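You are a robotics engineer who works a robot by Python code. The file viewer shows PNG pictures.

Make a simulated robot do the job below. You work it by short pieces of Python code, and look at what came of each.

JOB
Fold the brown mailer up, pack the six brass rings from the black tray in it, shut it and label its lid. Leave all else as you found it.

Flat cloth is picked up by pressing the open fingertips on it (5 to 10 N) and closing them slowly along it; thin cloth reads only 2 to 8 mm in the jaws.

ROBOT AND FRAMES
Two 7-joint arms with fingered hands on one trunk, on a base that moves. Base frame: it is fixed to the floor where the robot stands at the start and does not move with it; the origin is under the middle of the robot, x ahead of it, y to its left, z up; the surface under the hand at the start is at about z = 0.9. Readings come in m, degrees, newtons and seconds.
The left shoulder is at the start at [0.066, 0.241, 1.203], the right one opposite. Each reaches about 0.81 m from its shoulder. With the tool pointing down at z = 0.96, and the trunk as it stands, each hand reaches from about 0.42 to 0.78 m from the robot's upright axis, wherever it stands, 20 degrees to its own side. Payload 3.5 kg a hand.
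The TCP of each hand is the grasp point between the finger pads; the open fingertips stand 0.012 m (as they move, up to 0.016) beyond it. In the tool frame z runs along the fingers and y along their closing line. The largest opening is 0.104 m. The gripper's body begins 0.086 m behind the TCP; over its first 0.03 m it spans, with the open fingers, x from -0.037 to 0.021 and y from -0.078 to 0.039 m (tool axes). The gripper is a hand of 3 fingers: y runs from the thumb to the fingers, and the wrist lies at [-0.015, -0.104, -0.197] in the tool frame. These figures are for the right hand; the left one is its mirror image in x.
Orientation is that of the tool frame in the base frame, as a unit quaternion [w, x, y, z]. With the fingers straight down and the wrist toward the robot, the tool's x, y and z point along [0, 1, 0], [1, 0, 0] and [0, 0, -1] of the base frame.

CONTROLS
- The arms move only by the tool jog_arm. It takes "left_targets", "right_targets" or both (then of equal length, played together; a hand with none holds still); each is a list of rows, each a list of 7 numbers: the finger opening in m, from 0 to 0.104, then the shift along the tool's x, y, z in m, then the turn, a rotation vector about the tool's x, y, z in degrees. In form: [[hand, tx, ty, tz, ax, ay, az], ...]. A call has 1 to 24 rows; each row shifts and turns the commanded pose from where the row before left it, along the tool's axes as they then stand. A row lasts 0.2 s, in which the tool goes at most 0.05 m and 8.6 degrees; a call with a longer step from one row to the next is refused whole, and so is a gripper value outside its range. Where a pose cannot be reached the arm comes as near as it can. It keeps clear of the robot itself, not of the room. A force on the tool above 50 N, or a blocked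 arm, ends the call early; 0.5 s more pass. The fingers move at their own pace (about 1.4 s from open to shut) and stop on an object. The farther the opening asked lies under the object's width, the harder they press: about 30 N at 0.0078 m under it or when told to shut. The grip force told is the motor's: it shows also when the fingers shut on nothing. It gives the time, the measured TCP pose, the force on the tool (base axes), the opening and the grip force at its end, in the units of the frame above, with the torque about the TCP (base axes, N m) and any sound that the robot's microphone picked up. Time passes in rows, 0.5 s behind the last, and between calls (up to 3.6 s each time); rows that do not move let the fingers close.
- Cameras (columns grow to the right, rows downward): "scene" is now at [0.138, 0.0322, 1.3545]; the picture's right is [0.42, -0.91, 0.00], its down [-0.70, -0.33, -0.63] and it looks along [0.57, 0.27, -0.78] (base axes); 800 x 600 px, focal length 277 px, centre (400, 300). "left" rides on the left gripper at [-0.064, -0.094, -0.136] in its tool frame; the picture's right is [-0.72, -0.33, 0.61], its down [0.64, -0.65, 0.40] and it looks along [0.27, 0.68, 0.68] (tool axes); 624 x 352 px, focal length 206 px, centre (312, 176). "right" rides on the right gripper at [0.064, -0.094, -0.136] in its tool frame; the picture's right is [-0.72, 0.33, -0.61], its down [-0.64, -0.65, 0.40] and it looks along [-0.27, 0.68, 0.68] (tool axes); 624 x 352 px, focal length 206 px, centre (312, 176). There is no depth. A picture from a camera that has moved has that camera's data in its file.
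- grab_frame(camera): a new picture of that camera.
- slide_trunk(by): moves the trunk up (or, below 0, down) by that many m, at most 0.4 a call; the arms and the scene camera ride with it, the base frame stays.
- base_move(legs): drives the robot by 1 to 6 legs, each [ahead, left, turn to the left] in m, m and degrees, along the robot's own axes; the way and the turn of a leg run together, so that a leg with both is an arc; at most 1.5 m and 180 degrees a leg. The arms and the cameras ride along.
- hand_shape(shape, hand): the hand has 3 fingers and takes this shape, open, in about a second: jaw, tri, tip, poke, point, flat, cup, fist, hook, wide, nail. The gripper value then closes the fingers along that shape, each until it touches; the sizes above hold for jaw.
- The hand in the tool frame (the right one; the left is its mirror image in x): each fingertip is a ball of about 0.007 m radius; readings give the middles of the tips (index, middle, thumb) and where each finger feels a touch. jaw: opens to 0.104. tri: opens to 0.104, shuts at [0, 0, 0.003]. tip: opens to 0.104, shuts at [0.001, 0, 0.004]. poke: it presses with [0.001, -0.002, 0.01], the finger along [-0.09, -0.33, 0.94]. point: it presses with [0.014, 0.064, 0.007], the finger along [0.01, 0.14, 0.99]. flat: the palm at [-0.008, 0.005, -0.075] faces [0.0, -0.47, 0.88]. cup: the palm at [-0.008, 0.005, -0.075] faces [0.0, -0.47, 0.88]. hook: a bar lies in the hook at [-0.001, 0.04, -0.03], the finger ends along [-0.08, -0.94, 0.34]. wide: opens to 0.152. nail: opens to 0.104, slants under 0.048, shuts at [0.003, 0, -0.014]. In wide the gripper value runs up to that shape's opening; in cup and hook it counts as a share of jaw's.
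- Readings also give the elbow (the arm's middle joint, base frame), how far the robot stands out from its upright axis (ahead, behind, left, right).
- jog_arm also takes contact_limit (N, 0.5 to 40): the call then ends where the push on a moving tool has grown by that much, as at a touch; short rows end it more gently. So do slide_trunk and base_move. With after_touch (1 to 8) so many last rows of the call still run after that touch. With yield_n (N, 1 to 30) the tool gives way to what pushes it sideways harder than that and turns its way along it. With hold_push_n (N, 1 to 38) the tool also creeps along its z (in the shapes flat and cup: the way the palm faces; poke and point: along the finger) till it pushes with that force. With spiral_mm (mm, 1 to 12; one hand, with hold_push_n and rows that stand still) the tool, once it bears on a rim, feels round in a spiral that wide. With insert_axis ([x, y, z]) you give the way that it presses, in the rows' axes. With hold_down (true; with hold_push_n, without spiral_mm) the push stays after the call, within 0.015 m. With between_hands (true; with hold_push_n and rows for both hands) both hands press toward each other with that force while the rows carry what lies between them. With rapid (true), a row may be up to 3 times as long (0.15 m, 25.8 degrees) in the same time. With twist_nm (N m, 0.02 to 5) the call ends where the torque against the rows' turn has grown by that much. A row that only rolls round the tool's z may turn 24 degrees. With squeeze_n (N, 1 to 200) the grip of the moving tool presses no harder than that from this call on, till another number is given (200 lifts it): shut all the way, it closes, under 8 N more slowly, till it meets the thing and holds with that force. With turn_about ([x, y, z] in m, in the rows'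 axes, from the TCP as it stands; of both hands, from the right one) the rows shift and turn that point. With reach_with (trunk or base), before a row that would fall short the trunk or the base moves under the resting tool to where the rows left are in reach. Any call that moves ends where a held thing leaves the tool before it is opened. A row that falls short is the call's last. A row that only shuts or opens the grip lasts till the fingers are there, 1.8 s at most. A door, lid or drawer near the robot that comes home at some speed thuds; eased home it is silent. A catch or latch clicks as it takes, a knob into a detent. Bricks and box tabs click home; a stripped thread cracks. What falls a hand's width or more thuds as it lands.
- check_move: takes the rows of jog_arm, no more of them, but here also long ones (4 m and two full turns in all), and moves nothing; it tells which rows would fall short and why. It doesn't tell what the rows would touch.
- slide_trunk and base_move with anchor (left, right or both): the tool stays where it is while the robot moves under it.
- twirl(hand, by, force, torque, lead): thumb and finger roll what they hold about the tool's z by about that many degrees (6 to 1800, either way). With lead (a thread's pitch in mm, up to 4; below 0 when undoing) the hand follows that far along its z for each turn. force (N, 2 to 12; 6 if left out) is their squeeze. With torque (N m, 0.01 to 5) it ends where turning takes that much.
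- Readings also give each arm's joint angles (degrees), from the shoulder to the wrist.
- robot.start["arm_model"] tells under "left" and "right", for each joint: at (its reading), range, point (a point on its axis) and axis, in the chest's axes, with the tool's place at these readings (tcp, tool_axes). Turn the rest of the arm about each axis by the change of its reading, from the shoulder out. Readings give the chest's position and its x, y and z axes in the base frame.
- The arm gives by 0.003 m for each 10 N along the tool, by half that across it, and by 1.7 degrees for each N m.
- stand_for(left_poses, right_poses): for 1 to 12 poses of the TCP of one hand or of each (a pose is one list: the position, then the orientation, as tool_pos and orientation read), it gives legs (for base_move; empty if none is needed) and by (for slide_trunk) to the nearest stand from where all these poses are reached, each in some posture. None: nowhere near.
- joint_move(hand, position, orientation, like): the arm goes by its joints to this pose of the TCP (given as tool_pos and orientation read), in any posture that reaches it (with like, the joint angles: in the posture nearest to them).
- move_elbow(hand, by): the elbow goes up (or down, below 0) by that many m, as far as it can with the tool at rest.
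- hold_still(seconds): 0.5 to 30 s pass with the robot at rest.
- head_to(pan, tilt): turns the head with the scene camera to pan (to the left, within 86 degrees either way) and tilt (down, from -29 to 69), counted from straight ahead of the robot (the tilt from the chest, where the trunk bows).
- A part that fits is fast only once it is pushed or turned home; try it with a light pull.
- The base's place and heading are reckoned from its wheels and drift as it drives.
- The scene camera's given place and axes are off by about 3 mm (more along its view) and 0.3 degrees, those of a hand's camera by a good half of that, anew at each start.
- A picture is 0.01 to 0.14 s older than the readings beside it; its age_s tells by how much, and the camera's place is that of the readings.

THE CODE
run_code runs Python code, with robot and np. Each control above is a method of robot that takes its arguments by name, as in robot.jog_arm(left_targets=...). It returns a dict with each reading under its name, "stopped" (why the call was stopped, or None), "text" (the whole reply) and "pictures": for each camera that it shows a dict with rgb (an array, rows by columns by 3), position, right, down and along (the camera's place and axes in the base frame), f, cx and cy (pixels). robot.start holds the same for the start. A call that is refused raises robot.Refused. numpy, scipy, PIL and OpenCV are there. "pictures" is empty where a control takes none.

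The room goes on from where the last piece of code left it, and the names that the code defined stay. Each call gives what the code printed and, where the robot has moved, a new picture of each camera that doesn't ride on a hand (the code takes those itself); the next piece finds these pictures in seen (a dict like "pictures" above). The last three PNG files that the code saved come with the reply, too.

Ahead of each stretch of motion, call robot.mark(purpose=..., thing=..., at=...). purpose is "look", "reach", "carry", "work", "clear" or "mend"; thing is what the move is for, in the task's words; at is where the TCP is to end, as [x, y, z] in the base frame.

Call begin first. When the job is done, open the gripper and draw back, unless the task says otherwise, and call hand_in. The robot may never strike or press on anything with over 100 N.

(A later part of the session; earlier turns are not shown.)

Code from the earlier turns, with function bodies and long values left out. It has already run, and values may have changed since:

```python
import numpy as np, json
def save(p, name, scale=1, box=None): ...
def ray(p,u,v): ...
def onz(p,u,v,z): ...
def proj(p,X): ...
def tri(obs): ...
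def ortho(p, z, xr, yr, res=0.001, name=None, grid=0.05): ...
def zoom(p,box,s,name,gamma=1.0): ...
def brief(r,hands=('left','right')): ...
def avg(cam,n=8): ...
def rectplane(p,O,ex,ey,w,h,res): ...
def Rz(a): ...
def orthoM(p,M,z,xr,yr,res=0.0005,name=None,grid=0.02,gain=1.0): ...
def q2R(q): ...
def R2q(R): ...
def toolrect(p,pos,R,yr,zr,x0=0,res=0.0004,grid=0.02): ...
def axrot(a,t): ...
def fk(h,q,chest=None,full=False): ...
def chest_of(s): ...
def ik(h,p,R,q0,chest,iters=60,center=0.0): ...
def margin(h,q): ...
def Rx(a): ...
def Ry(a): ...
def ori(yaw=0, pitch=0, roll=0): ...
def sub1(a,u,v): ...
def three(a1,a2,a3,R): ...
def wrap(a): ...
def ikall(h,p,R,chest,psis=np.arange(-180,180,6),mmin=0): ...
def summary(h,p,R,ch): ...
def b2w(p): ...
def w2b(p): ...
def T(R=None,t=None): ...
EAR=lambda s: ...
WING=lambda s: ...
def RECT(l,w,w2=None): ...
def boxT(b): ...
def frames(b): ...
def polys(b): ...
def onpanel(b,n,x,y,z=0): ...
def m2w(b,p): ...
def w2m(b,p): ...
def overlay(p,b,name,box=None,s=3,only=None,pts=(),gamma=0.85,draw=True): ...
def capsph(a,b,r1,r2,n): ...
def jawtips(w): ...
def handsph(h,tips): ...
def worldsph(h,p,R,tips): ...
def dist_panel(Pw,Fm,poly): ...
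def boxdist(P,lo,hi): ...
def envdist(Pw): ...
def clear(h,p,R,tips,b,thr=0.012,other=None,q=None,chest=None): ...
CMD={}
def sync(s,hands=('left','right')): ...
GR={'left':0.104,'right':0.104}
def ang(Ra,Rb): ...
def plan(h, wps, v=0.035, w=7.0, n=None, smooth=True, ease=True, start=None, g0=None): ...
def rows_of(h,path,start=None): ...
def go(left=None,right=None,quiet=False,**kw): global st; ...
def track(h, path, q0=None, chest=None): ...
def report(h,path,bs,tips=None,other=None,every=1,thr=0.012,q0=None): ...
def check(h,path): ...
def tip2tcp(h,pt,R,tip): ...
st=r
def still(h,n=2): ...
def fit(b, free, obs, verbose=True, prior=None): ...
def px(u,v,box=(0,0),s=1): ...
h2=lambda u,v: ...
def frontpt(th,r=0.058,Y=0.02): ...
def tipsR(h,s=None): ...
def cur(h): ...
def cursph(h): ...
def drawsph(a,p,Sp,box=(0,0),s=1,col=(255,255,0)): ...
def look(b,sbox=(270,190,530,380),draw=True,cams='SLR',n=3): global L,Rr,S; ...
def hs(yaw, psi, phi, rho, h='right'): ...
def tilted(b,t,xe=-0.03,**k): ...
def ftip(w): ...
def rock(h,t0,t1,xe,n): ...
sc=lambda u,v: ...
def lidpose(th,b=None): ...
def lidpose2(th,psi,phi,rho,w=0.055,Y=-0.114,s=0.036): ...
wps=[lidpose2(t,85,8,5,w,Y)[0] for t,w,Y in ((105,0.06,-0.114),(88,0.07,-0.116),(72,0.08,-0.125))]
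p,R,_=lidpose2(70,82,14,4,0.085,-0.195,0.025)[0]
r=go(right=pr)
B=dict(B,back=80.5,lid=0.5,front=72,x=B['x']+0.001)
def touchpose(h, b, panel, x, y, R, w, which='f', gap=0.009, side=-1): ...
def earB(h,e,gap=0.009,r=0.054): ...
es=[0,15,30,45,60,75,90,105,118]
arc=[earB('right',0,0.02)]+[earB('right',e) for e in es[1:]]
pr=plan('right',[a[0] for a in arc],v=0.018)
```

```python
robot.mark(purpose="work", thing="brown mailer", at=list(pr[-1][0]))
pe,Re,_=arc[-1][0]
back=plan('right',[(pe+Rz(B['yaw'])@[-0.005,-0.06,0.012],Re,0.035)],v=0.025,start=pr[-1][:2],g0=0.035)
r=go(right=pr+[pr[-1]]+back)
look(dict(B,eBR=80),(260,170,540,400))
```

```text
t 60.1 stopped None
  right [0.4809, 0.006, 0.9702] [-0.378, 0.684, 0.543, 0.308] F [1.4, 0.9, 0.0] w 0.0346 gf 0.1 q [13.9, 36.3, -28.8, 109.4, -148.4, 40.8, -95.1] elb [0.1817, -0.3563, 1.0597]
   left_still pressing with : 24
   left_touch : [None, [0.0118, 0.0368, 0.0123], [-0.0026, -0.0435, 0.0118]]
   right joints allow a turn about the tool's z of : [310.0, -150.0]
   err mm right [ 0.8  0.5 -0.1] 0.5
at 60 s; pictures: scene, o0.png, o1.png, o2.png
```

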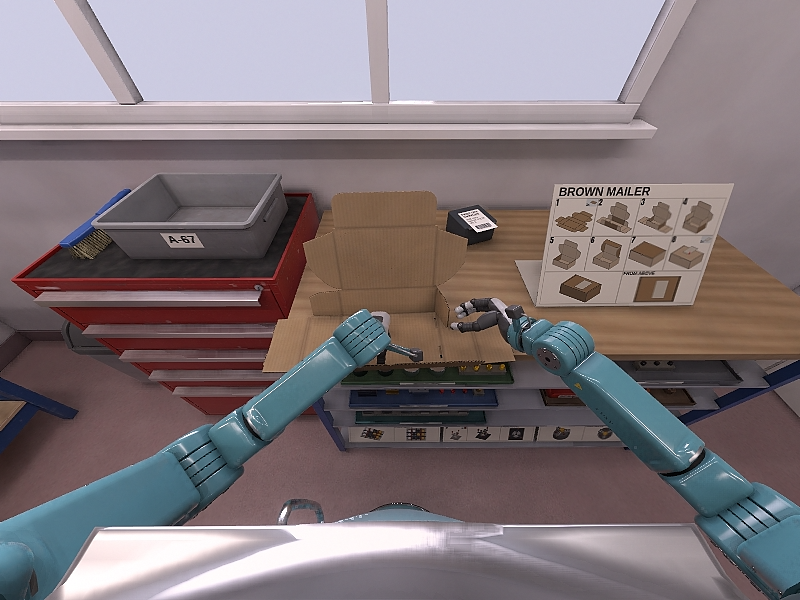

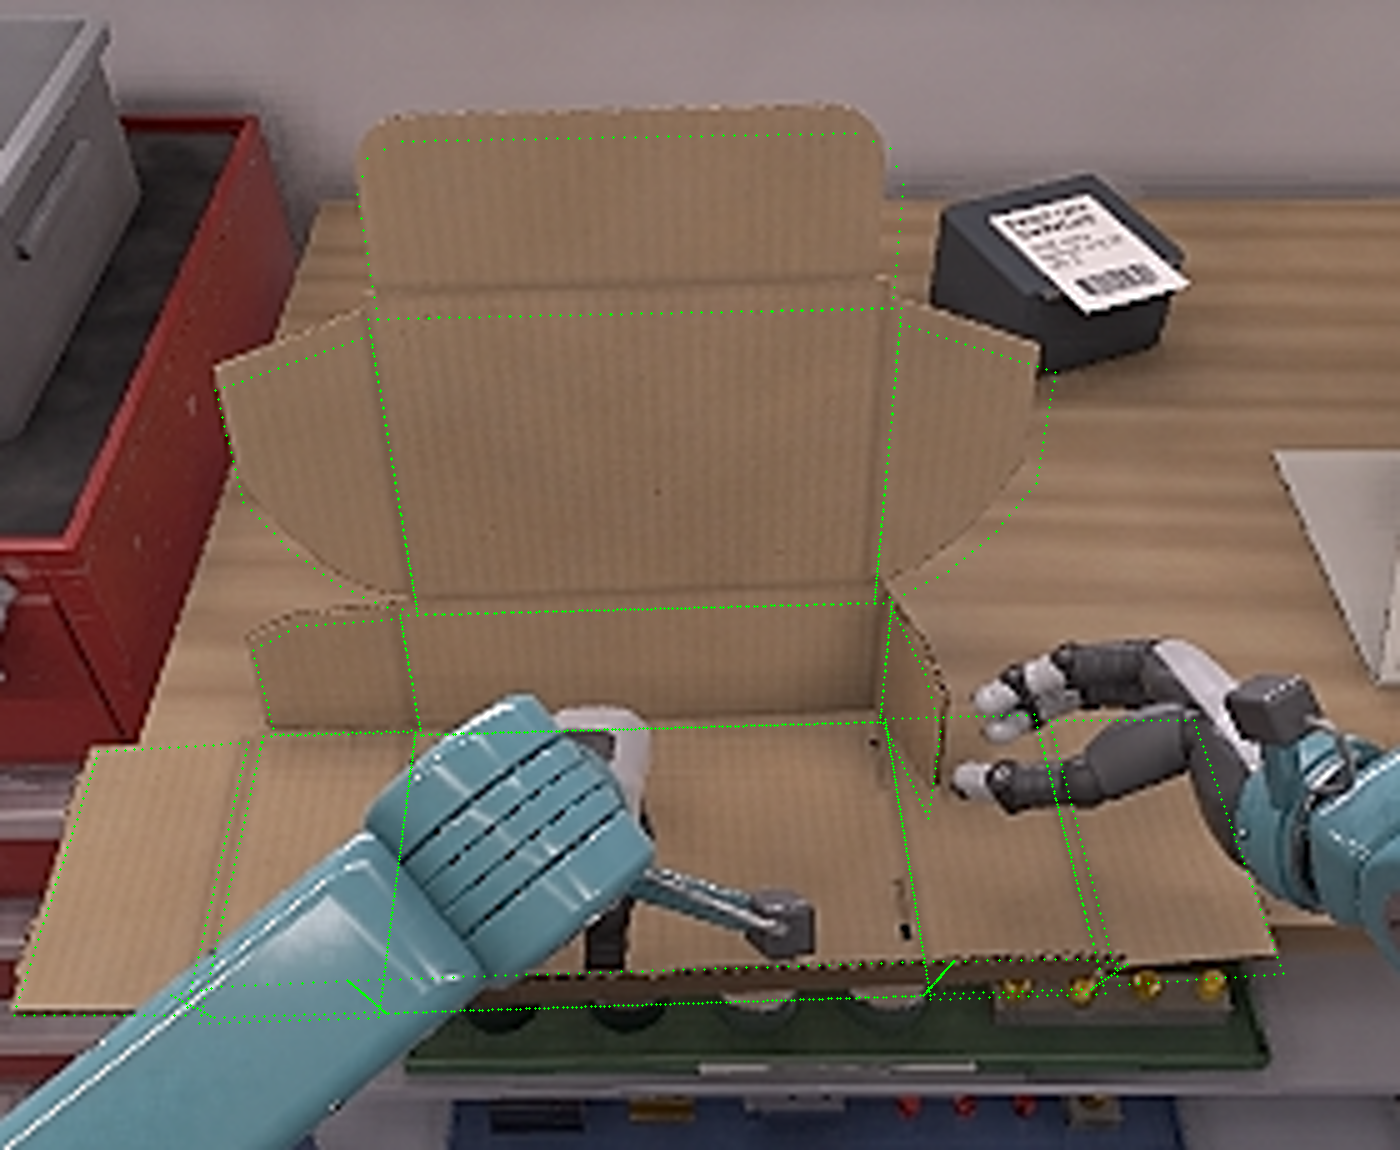

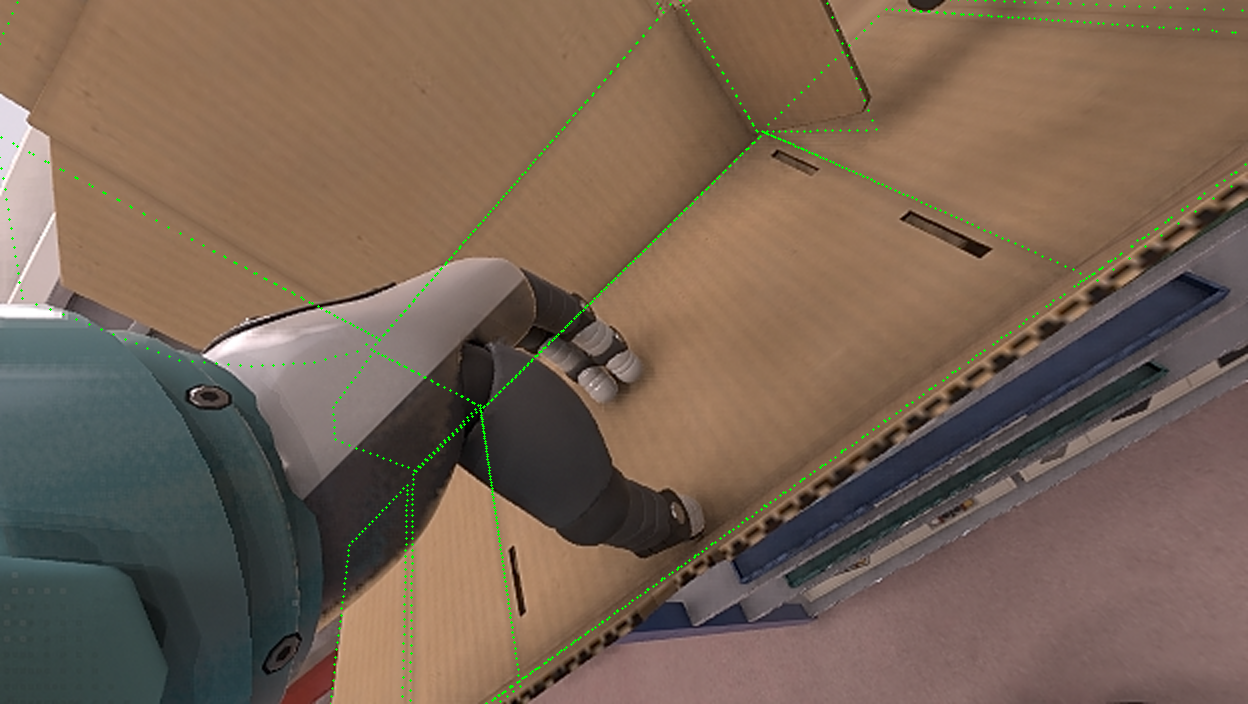

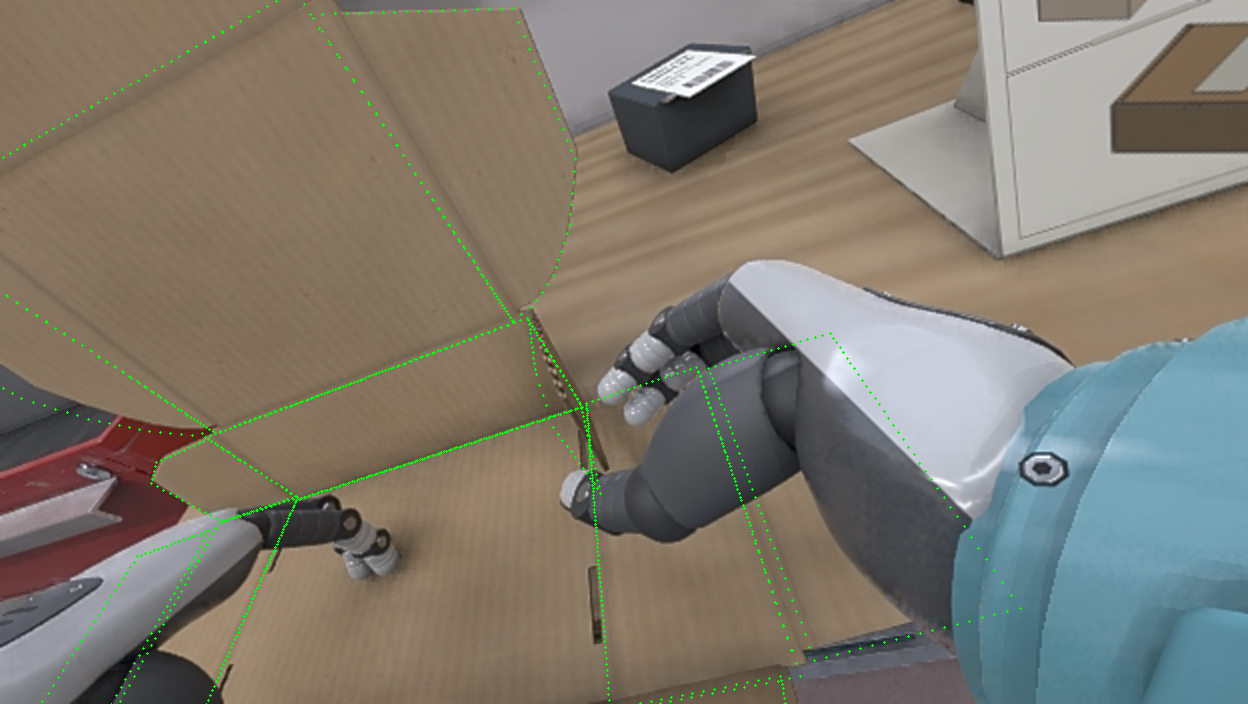

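```python
import re, ast
def truecmd(h):
    t=robot.check_move(**{h+'_targets':[[GR[h],0,0,0,0,0,0]]})['text']
    ft=np.array(ast.literal_eval(re.search(r'base frame\): (\[\[.*\]\])',t).group(1)))
    p,R=cur(h); d=(ft-(np.array(st[h+'_fingertips'])@R.T+p)).mean(0)
    CMD[h]=(p+d,R); return d
print(truecmd('left'),truecmd('right'))
B=dict(B,back=77.5,eBR=74)
Rhold=ori(B['yaw']-80)
p0=w2m(B,st['left_tool_pos']); print(p0)
pl=plan('left',[(m2w(B,[p0[0]+0.006,p0[1],0.027]),CMD['left'][1],0.06),(m2w(B,[-0.002,0.045,0.03]),ori(B['yaw']-45),0.075),(m2w(B,[0.015,0.056,0.021]),Rhold,0.09)],v=0.015,w=8.3)
report('left',pl,dict(B,front=78),other=cursph('right'),every=2); check('left',pl)
```

```text
[-0.00138384  0.00040626 -0.01472446] [-0.00161401 -0.00081153 -0.00188948]
[-0.03005602  0.01686174  0.0154    ]
0 ([28, 10, -49, 102, -3, -86, 50], 29) ['fing-bench:-0', 'fing-base:-3', 'thumb-base:-3', 'thumb-front:2']
2 ([31, 11, -49, 103, 2, -86, 47], 29) []
4 ([34, 17, -49, 103, 15, -77, 33], 38) []
6 ([37, 23, -49, 100, 31, -69, 16], 43) []
8 ([42, 26, -51, 94, 48, -63, -4], 49) []
10 ([45, 25, -50, 85, 63, -64, -28], 47) ['fing-base:12']
12 ([48, 22, -50, 76, 71, -68, -45], 45) ['fing-bench:10', 'thumb-bench:11', 'fing-base:7', 'thumb-base:8']
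check left every row is in reach
left fingertips at the last pose, as now bent (base frame): [[0.44, 0.177, 0.916], [0.455, 0.184, 0.915], [0.411, 0.247, 0.917]]
at 60 s; pictures: scene
```

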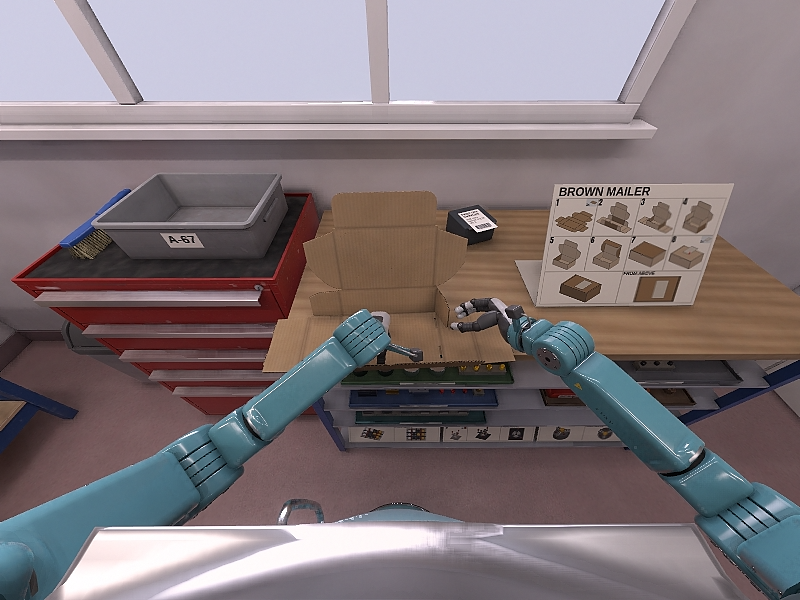

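```python
robot.mark(purpose="work", thing="brown mailer", at=list(m2w(B,[0.015,0.056,0.014])))
r=go(left=pl)
r=go(left=still('left',5),hold_push_n=20,hold_down=True)
look(dict(B,front=76),(260,170,540,400))
```

```text
t 63.2 stopped None
  left [0.4278, 0.2123, 0.9205] [0.003, 0.973, 0.232, -0.018] F [0.6, 0.1, 0.6] w 0.0909 gf 0.1 q [48.5, 21.2, -48.6, 74.4, 71.9, -69.6, -46.0] elb [0.1331, 0.3939, 1.1114]
   left joints allow a turn about the tool's z of : [50.0, -180.0]
   err mm left [-0.3  0.1 -0.5] 2.1
t 64.8 stopped None
  left [0.4306, 0.2101, 0.9133] [0.015, 0.973, 0.231, -0.009] F [-4.0, 3.2, 20.2] w 0.0872 gf 0.0 q [47.5, 20.9, -48.1, 73.3, 72.3, -67.6, -48.2] elb [0.1299, 0.393, 1.1095]
   left_mean force : [-1.73, 1.09, 12.24]
   left_still pressing with : 20
   left_touch : [None, [0.014, 0.052, 0.0111], [-0.0007, -0.0594, 0.0085]]
   right_mean force : [0.23, -0.11, -0.13]
   left joints allow a turn about the tool's z of : [40.0, -180.0]
   err mm left [0. 0. 0.] 0.0
at 65 s; pictures: scene, o0.png, o1.png, o2.png
```

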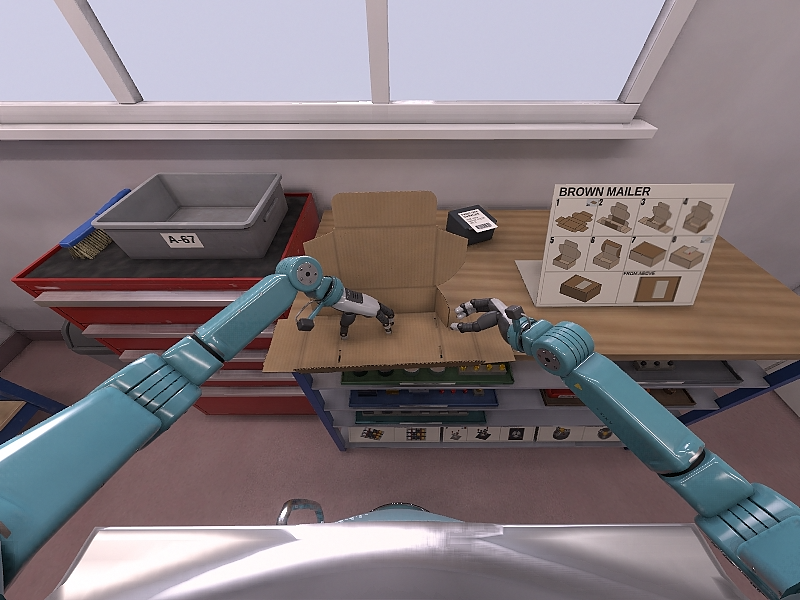

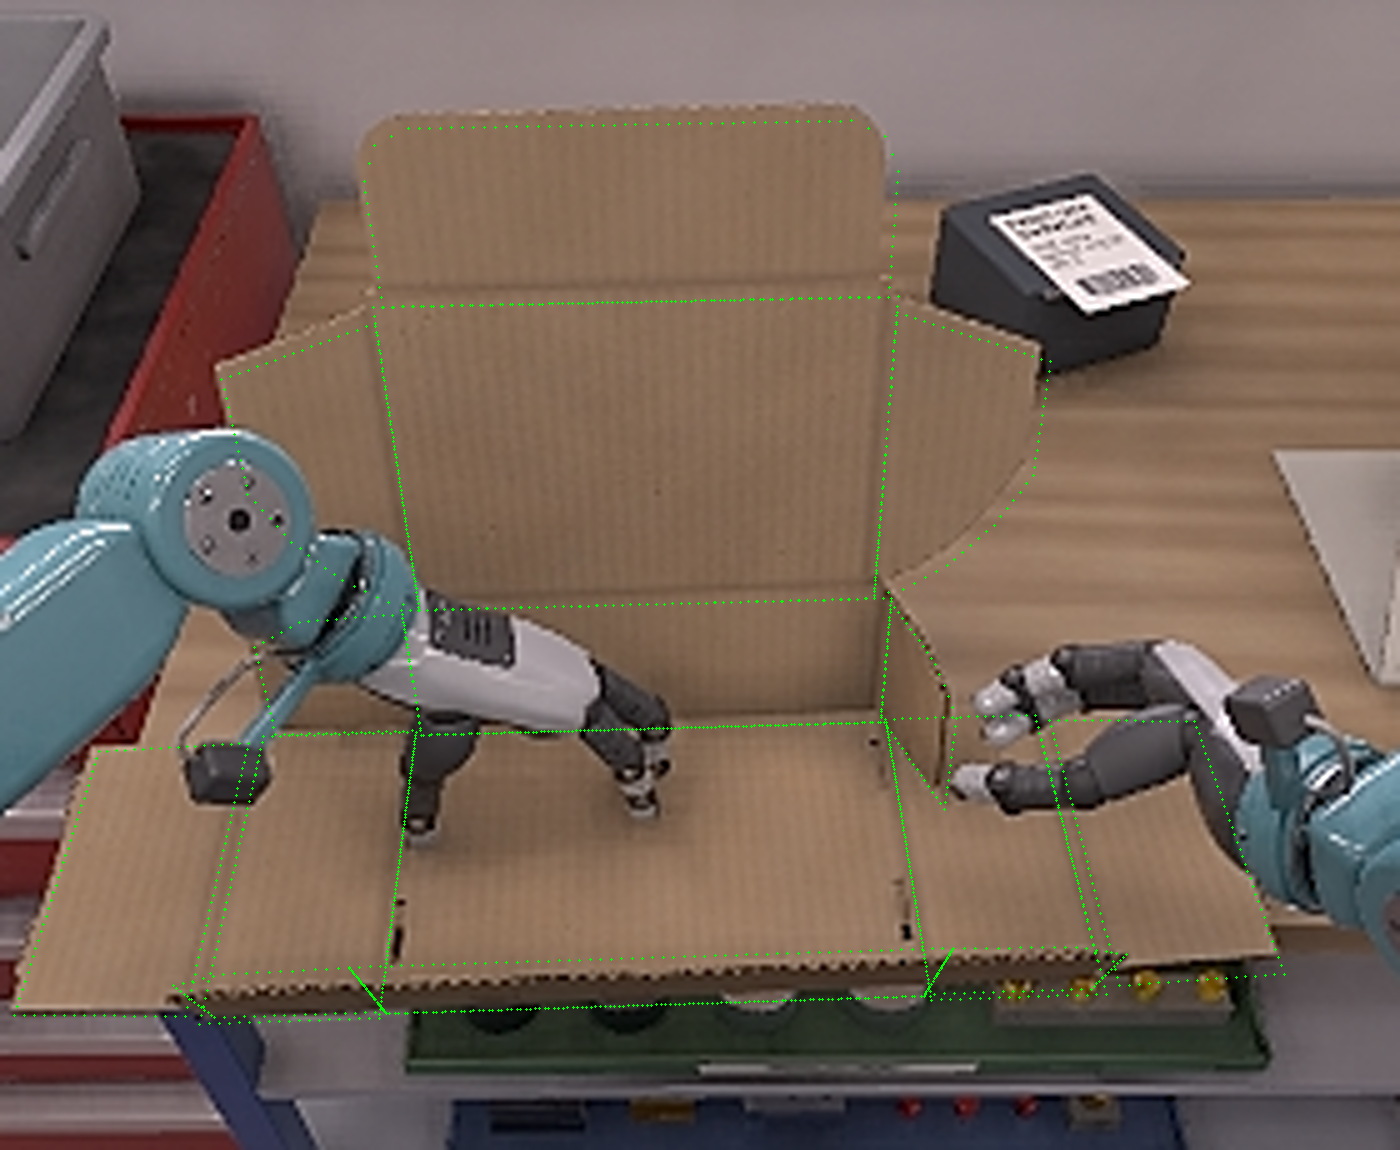

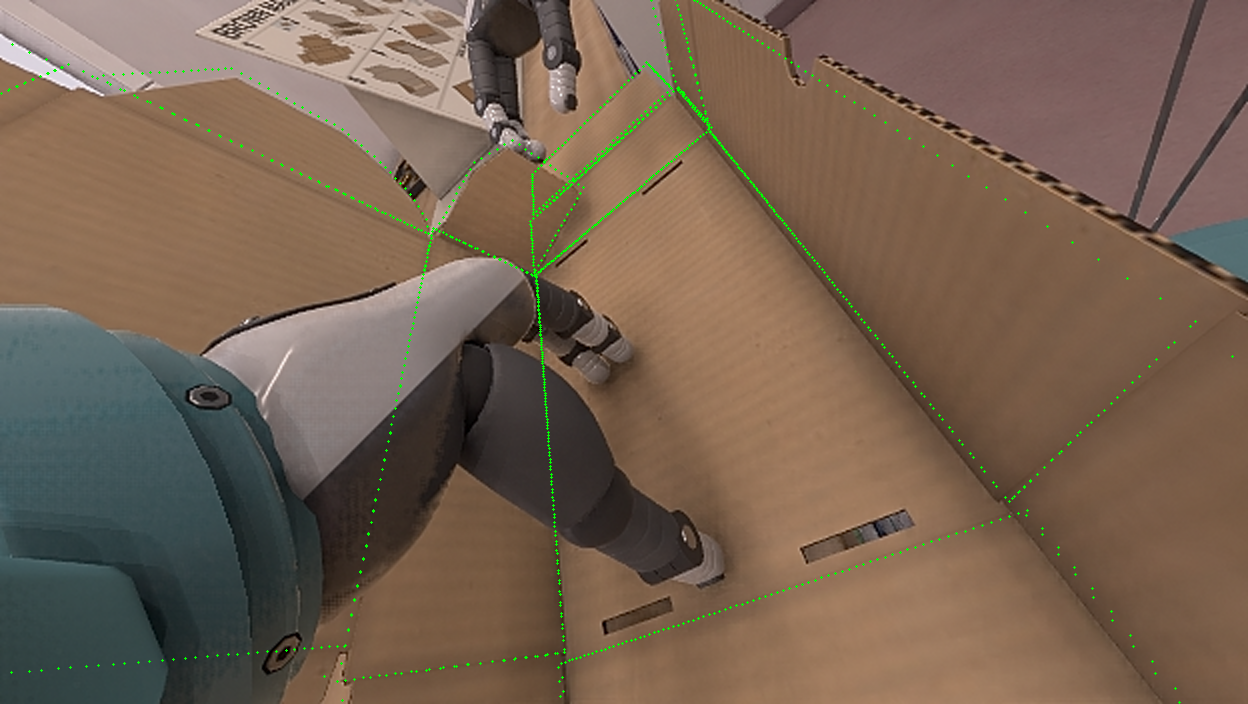

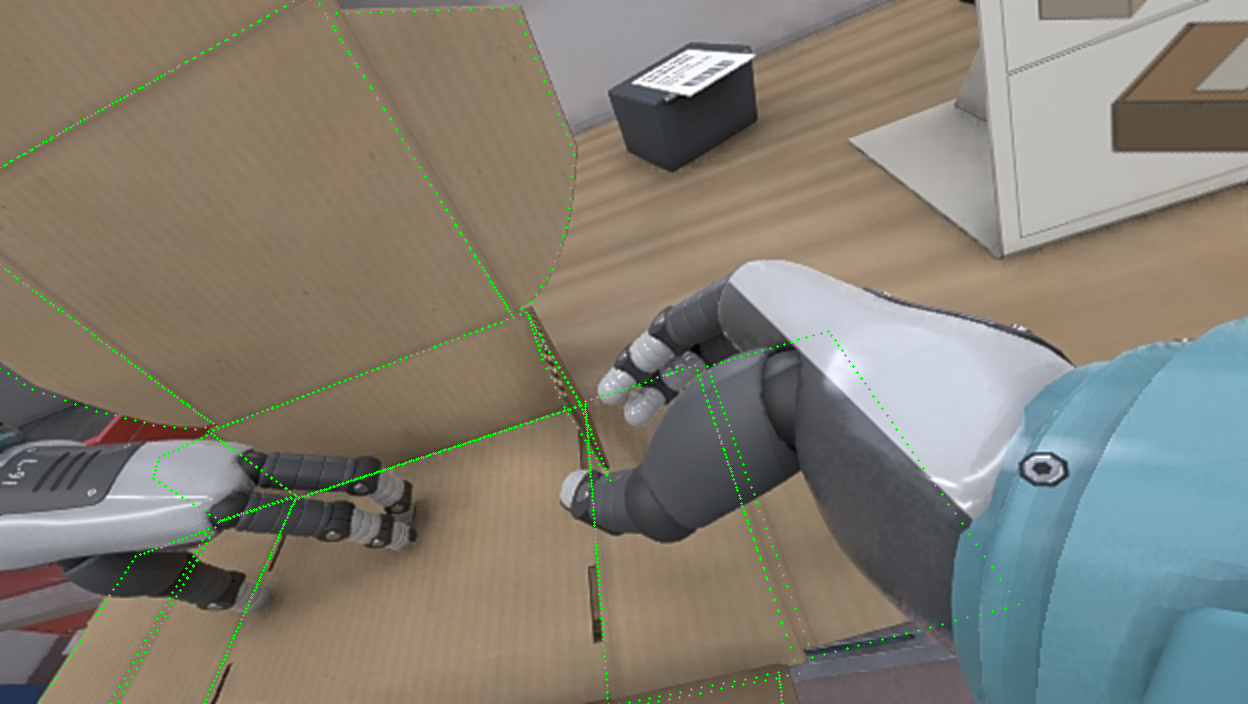

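```python
B=dict(B,front=72,back=76.5,lid=0,eBR=74,x=B['x']+0.001,y=B['y']+0.0005)
ch=chest_of(st); sync(st,['right'])
def frontR(th,gap=0.009,Y=-0.06):
    b=dict(B,front=th); R=ori(B['yaw']+48,np.interp(th,[70,132],[24,14]))
    return touchpose('right',b,'front',np.interp(th,[70,132],[0.060,0.055]),-Y,R,0.104,gap=gap),b
ths=[72,82,92,102,112,122,132]
arc=[frontR(72,0.04)]+[frontR(t) for t in ths]
p1=CMD['right'][0]+Rz(B['yaw'])@[-0.03,-0.07,0.06]; R1_=CMD['right'][1]
qa=track('right',[(p1,R1_)])[0]; print(qa)
p2=arc[0][0][0]+Rz(B['yaw'])@[-0.02,-0.09,0.06]; R2_=arc[0][0][1]
for ps,sol,m in ikall('right',p2,R2_,ch,np.arange(30,100,15),8):
    tr=[fk('right',qa+(sol-qa)*t,ch) for t in np.linspace(0,1,13)]
    print(ps,np.round(sol),int(m),'len',round(sum(np.linalg.norm(a[0]-b[0]) for a,b in zip(tr,tr[1:])),3),'turn',round(sum(ang(a[1],b[1]) for a,b in zip(tr,tr[1:]))),sum([clear('right',p,R,jawtips(0.07),B,0.03,q=qa+(sol-qa)*t,chest=ch,other=cursph('left')) for (p,R),t in zip(tr,np.linspace(0,1,13))],[]))
sol=[x for x in ikall('right',p2,R2_,ch,[45],3) if x[1][5]<0][0][1]
report('right',[a[0] for a in arc],[a[1] for a in arc],other=cursph('left'),q0=sol);
print(clear('left',*cur('left'),tipsR('left'),dict(B,front=134)))
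```

```text
[   8.11790883   54.1953585   -19.65816333  120.4651199  -134.55432171
   39.58107306  -93.09840124]
0 ([-21, 14, -11, 131, 44, -53, -40], 13) []
1 ([-14, 14, -11, 128, 44, -56, -37], 15) ['fing-front:1']
2 ([-11, 14, -12, 128, 42, -60, -34], 15) ['fing-front:1']
3 ([-8, 14, -12, 128, 40, -63, -32], 16) ['fing-front:1']
4 ([-5, 13, -13, 127, 39, -65, -30], 17) ['fing-front:1']
5 ([-2, 13, -14, 125, 38, -68, -28], 19) ['fing-front:1']
6 ([1, 13, -14, 123, 37, -70, -27], 21) ['fing-front:1']
7 ([3, 12, -15, 121, 36, -71, -27], 23) ['fing-front:1']
['fing-bench:4', 'thumb-bench:3', 'fing-base:2', 'thumb-base:-0', 'thumb-oL:9']
at 65 s; pictures: none, as the robot has not moved
```

```python
res=[]
for P1 in ([-0.02,-0.05,0.05],[-0.01,-0.07,0.06]):
  p1=CMD['right'][0]+Rz(B['yaw'])@P1; qa=track('right',[(p1,R1_)])[0]
  for loc,yw,pt in [([-0.09,-0.24,0.12],60,20),([-0.12,-0.22,0.11],65,20),([-0.07,-0.25,0.13],55,25),([-0.14,-0.2,0.10],70,20)]:
    p2=m2w(B,loc); R2_=ori(B['yaw']+yw,pt)
    for ps,sol,m in ikall('right',p2,R2_,ch,np.arange(30,100,15),8):
        if sol[5]>0: continue
        ts=np.linspace(0,1,13); tr=[fk('right',qa+(sol-qa)*t,ch) for t in ts]
        cl=sum([clear('right',p,R,jawtips(0.07),B,0.03,q=qa+(sol-qa)*t,chest=ch,other=cursph('left')) for (p,R),t in zip(tr,ts)],[])
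        res.append((round(sum(np.linalg.norm(a[0]-b[0]) for a,b in zip(tr,tr[1:])),3),P1,loc,yw,pt,ps,np.round(sol).tolist(),int(m),round(sum(ang(a[1],b[1]) for a,b in zip(tr,tr[1:]))),cl[:4]))
for x in sorted(res,key=lambda x:x[0])[:14]: print(x)
```

```text
(np.float64(0.501), [-0.01, -0.07, 0.06], [-0.07, -0.25, 0.13], 55, 25, np.int64(90), [37.0, 76.0, -53.0, 115.0, 118.0, -25.0, -55.0], 29, 281, [])
(np.float64(0.508), [-0.02, -0.05, 0.05], [-0.07, -0.25, 0.13], 55, 25, np.int64(90), [37.0, 76.0, -53.0, 115.0, 118.0, -25.0, -55.0], 29, 282, [])
(np.float64(0.524), [-0.01, -0.07, 0.06], [-0.09, -0.24, 0.12], 60, 20, np.int64(90), [42.0, 76.0, -58.0, 116.0, 111.0, -30.0, -49.0], 27, 280, [])
(np.float64(0.53), [-0.02, -0.05, 0.05], [-0.09, -0.24, 0.12], 60, 20, np.int64(90), [42.0, 76.0, -58.0, 116.0, 111.0, -30.0, -49.0], 27, 281, [])
(np.float64(0.531), [-0.01, -0.07, 0.06], [-0.12, -0.22, 0.11], 65, 20, np.int64(90), [36.0, 75.0, -55.0, 120.0, 110.0, -30.0, -52.0], 23, 279, [])
(np.float64(0.537), [-0.02, -0.05, 0.05], [-0.12, -0.22, 0.11], 65, 20, np.int64(90), [36.0, 75.0, -55.0, 120.0, 110.0, -30.0, -52.0], 23, 280, [])
(np.float64(0.539), [-0.01, -0.07, 0.06], [-0.14, -0.2, 0.1], 70, 20, np.int64(90), [37.0, 74.0, -59.0, 122.0, 110.0, -31.0, -55.0], 22, 279, [])
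(np.float64(0.545), [-0.02, -0.05, 0.05], [-0.14, -0.2, 0.1], 70, 20, np.int64(90), [37.0, 74.0, -59.0, 122.0, 110.0, -31.0, -55.0], 22, 279, ['fing-eFR:30'])
(np.float64(0.552), [-0.01, -0.07, 0.06], [-0.07, -0.25, 0.13], 55, 25, np.int64(75), [13.0, 66.0, -23.0, 115.0, 103.0, -37.0, -46.0], 29, 283, [])
(np.float64(0.556), [-0.02, -0.05, 0.05], [-0.07, -0.25, 0.13], 55, 25, np.int64(75), [13.0, 66.0, -23.0, 115.0, 103.0, -37.0, -46.0], 29, 283, [])
(np.float64(0.579), [-0.01, -0.07, 0.06], [-0.09, -0.24, 0.12], 60, 20, np.int64(75), [16.0, 66.0, -26.0, 116.0, 99.0, -42.0, -43.0], 27, 282, [])
(np.float64(0.583), [-0.02, -0.05, 0.05], [-0.09, -0.24, 0.12], 60, 20, np.int64(75), [16.0, 66.0, -26.0, 116.0, 99.0, -42.0, -43.0], 27, 282, [])
(np.float64(0.588), [-0.01, -0.07, 0.06], [-0.12, -0.22, 0.11], 65, 20, np.int64(75), [12.0, 66.0, -24.0, 120.0, 99.0, -43.0, -46.0], 23, 281, [])
(np.float64(0.592), [-0.02, -0.05, 0.05], [-0.12, -0.22, 0.11], 65, 20, np.int64(75), [12.0, 66.0, -24.0, 120.0, 99.0, -43.0, -46.0], 23, 282, [])
at 65 s; pictures: none, as the robot has not moved
```

```python
p1=CMD['right'][0]+Rz(B['yaw'])@[-0.01,-0.07,0.06]
p2=m2w(B,[-0.12,-0.22,0.11]); R2_=ori(B['yaw']+65,20)
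robot.mark(purpose="reach", thing="brown mailer", at=list(p2))
r=go(right=plan('right',[(p1,R1_,0.07)],v=0.04))
try:
    r=robot.joint_move(hand='right',position=list(map(float,p2)),orientation=list(map(float,R2q(R2_))),like=[36.0,75.0,-55.0,120.0,110.0,-30.0,-52.0]); st=r; brief(r); CMD['right']=(p2,R2_)
    print(truecmd('right'))
except robot.Refused as e: print('refused',e)
look(B,(260,170,540,400),cams='SR')
```

```text
t 66.1 stopped None
  right [0.4914, -0.0636, 1.0301] [-0.377, 0.684, 0.544, 0.308] F [0.6, -0.4, 0.6] w 0.0695 gf 0.2 q [13.2, 52.0, -22.3, 116.2, -132.9, 40.4, -95.6] elb [0.1874, -0.4218, 1.1175]
   left_still pressing with : 20
   left_touch : [None, [0.0138, 0.0533, 0.0123], [-0.0006, -0.0579, 0.0102]]
   right joints allow a turn about the tool's z of : [320.0, -30.0]
   err mm right [ 0.7 -0.4  0. ] 0.2
t 71.6 stopped None
  left [0.4307, 0.2119, 0.9133] [0.014, 0.973, 0.231, -0.009] F [-2.9, 2.3, 19.6] w 0.0902 gf 0.2 q [47.6, 21.1, -48.1, 73.7, 72.2, -67.9, -47.9] elb [0.1301, 0.3922, 1.1061]
  right [0.3813, -0.0911, 1.0098] [0.014, 0.068, 0.983, 0.172] F [0.1, 0.0, 0.5] w 0.0698 gf 0.0 q [32.4, 74.5, -50.9, 120.4, 108.0, -31.6, -50.2] elb [0.2077, -0.4735, 1.2217]
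   left_still pressing with : 20
   left_touch : [None, [0.0137, 0.0541, 0.0122], [-0.0014, -0.0578, 0.0093]]
[-6.12283154e-04  2.28084437e-04  1.31487546e-05]
at 72 s; pictures: scene, o0.png, o2.png
```

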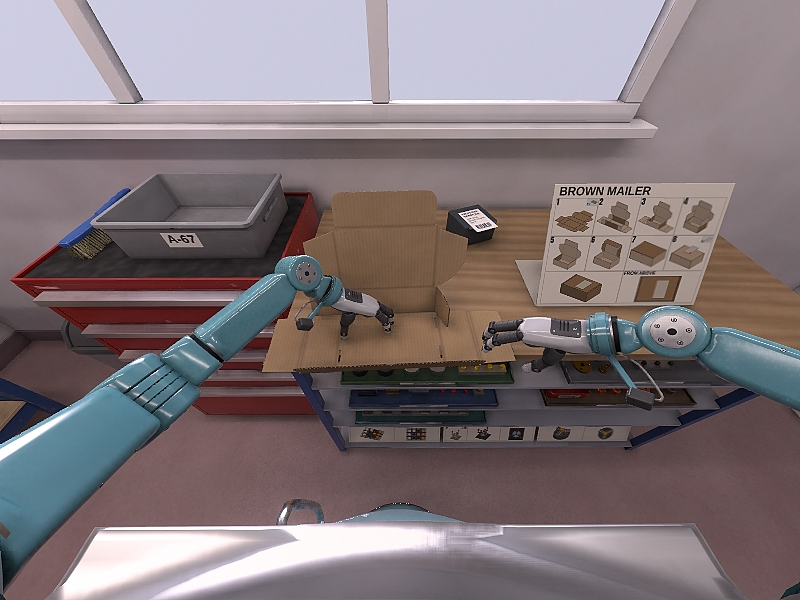

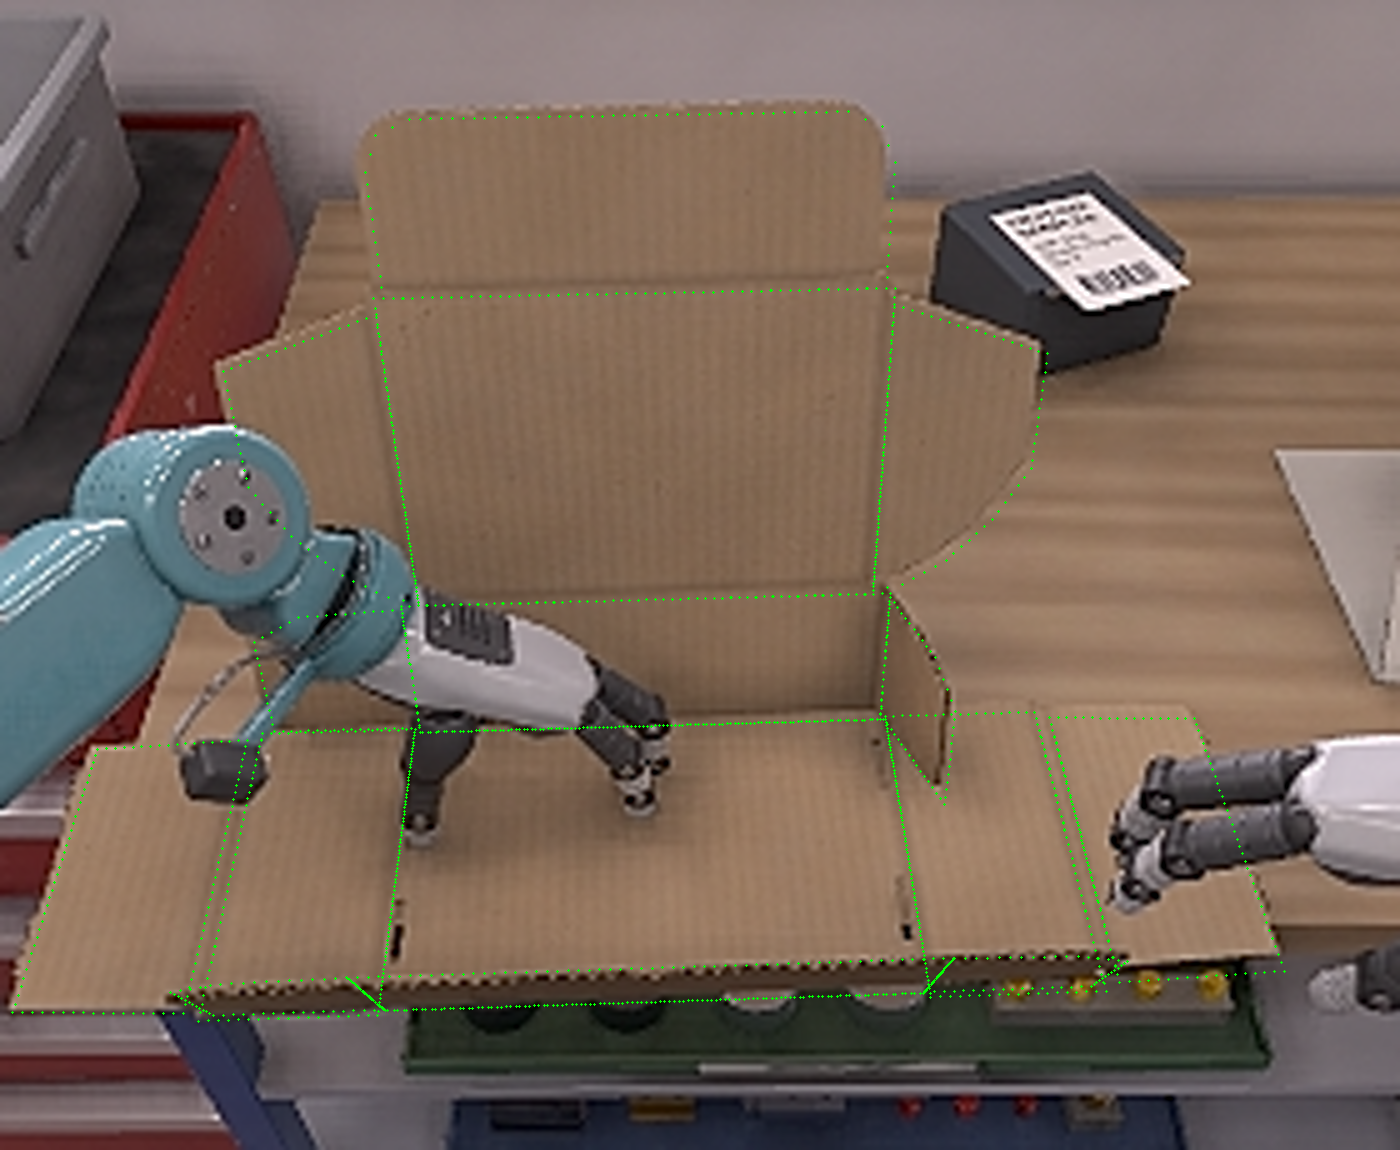

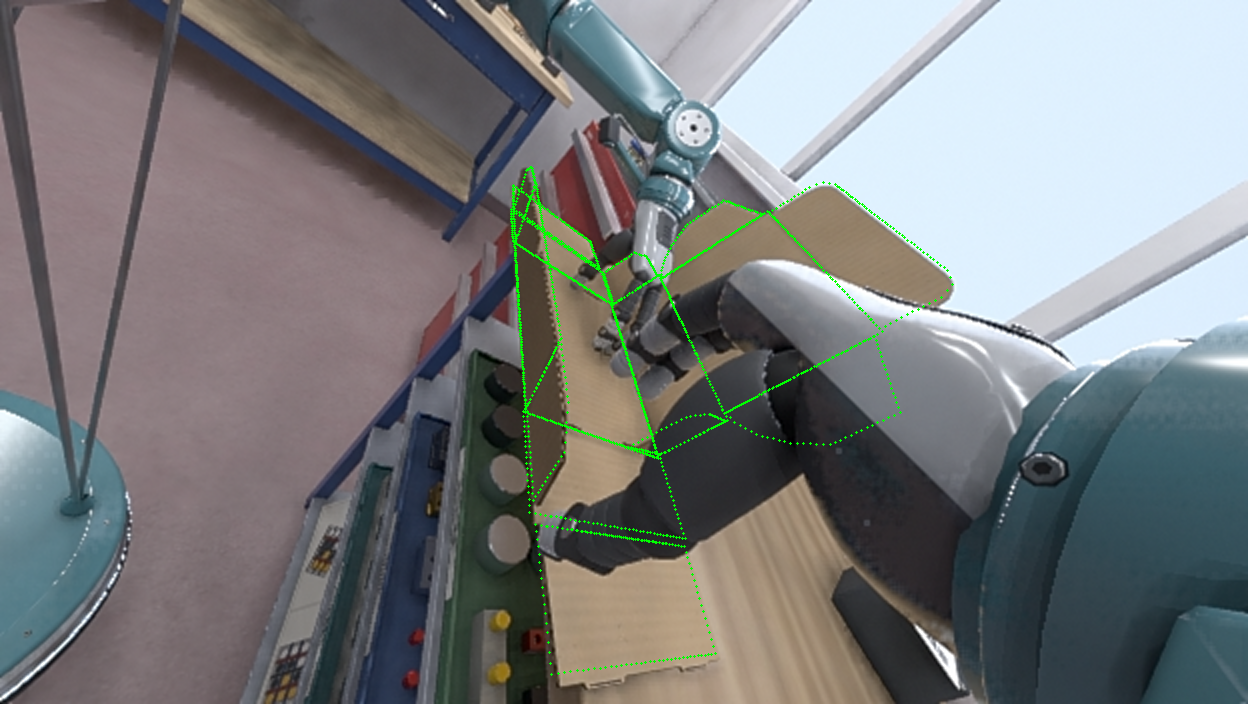

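```python
GR['right']=0.07
def frontR(th,gap=0.009,Y=-0.06,yaw=54):
    b=dict(B,front=th); R=ori(B['yaw']+yaw,np.interp(th,[70,132],[24,14]))
    return touchpose('right',b,'front',np.interp(th,[70,132],[0.060,0.055]),-Y,R,0.104,gap=gap),b
ths=[72,82,92,102,112,122,132]
app=plan('right',[frontR(72,0.028,-0.085,56)[0]],v=0.035,ease=False)
arc=[frontR(t) for t in ths]
push=plan('right',[a[0] for a in arc],v=0.014,start=app[-1][:2],g0=0.104)
rel=plan('right',[frontR(105)[0],frontR(80,0.012,-0.075)[0],frontR(78,0.026,-0.13,58)[0]],v=0.025,start=push[-1][:2],g0=0.104)
report('right',app,B,other=cursph('left')); report('right',[a[0] for a in arc],[a[1] for a in arc],other=cursph('left'),every=2)
pr=app+push+[push[-1]]*2+rel; print(len(pr)); check('right',pr)
```

```text
0 ([33, 73, -58, 123, 98, -24, -42], 20) []
1 ([25, 69, -55, 125, 80, -21, -28], 18) ['fing-eFR:6']
2 ([16, 64, -50, 126, 62, -21, -16], 18) ['fing-front:7', 'fing-eFR:8']
3 ([7, 56, -45, 126, 49, -23, -11], 18) []
0 ([1, 42, -33, 125, 47, -37, -17], 18) ['fing-front:1']
2 ([8, 41, -35, 125, 47, -43, -12], 19) ['fing-front:1']
4 ([15, 40, -37, 122, 48, -48, -10], 22) ['fing-front:1']
6 ([20, 38, -40, 117, 49, -51, -10], 26) ['fing-front:1']
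20
check right every row is in reach
right fingertips at the last pose, as now bent (base frame): [[0.339, -0.018, 0.947], [0.356, -0.022, 0.947], [0.325, -0.095, 0.915]]
at 72 s; pictures: scene
```

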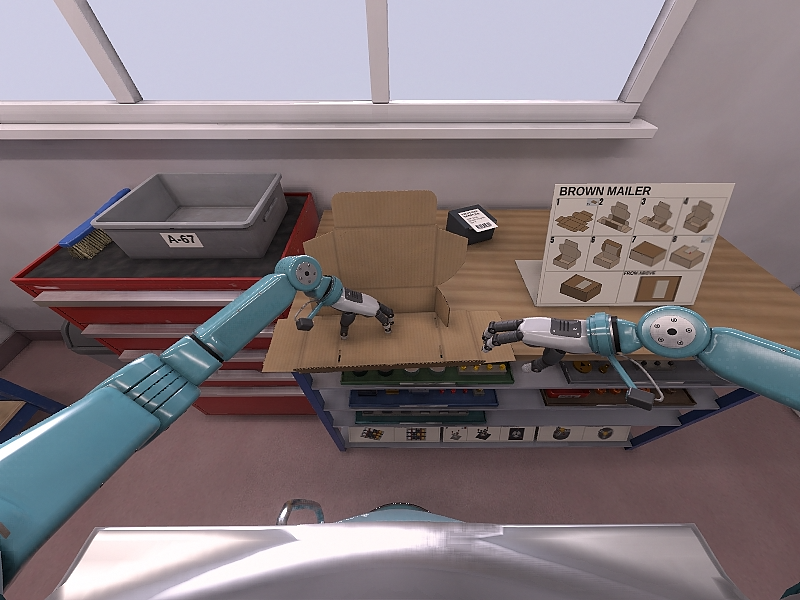

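```python
a0=frontR(72,0.028,-0.085,56)[0]
mid=((CMD['right'][0]+a0[0])/2+Rz(B['yaw'])@[-0.014,0,0.004],ori(B['yaw']+60,22),0.09)
app=plan('right',[mid,a0],v=0.035,ease=False); print([clear('right',x[0],x[1],jawtips(x[2]),B) for x in app])
robot.mark(purpose="work", thing="brown mailer", at=list(push[-1][0]))
r=go(right=app+push+[push[-1]]*2+rel)
look(dict(B,front=88),(260,170,540,400))
```

```text
[[], [], [], []]
t 76.8 stopped None
  right [0.3347, -0.0569, 0.9336] [0.025, 0.128, 0.972, 0.196] F [-0.3, -0.6, -0.2] w 0.1 gf 0.1 q [26.4, 69.5, -65.1, 122.9, 70.1, -10.8, -22.1] elb [0.2002, -0.4604, 1.1863]
   left_still pressing with : 20
   left_touch : [None, [0.0141, 0.0543, 0.0125], [-0.0016, -0.0566, 0.0101]]
   right joints allow a turn about the tool's z of : [0.0, 0.0]
   err mm right [-0.1  1.9  0. ] 0.1
at 77 s; pictures: scene, o0.png, o1.png, o2.png
```

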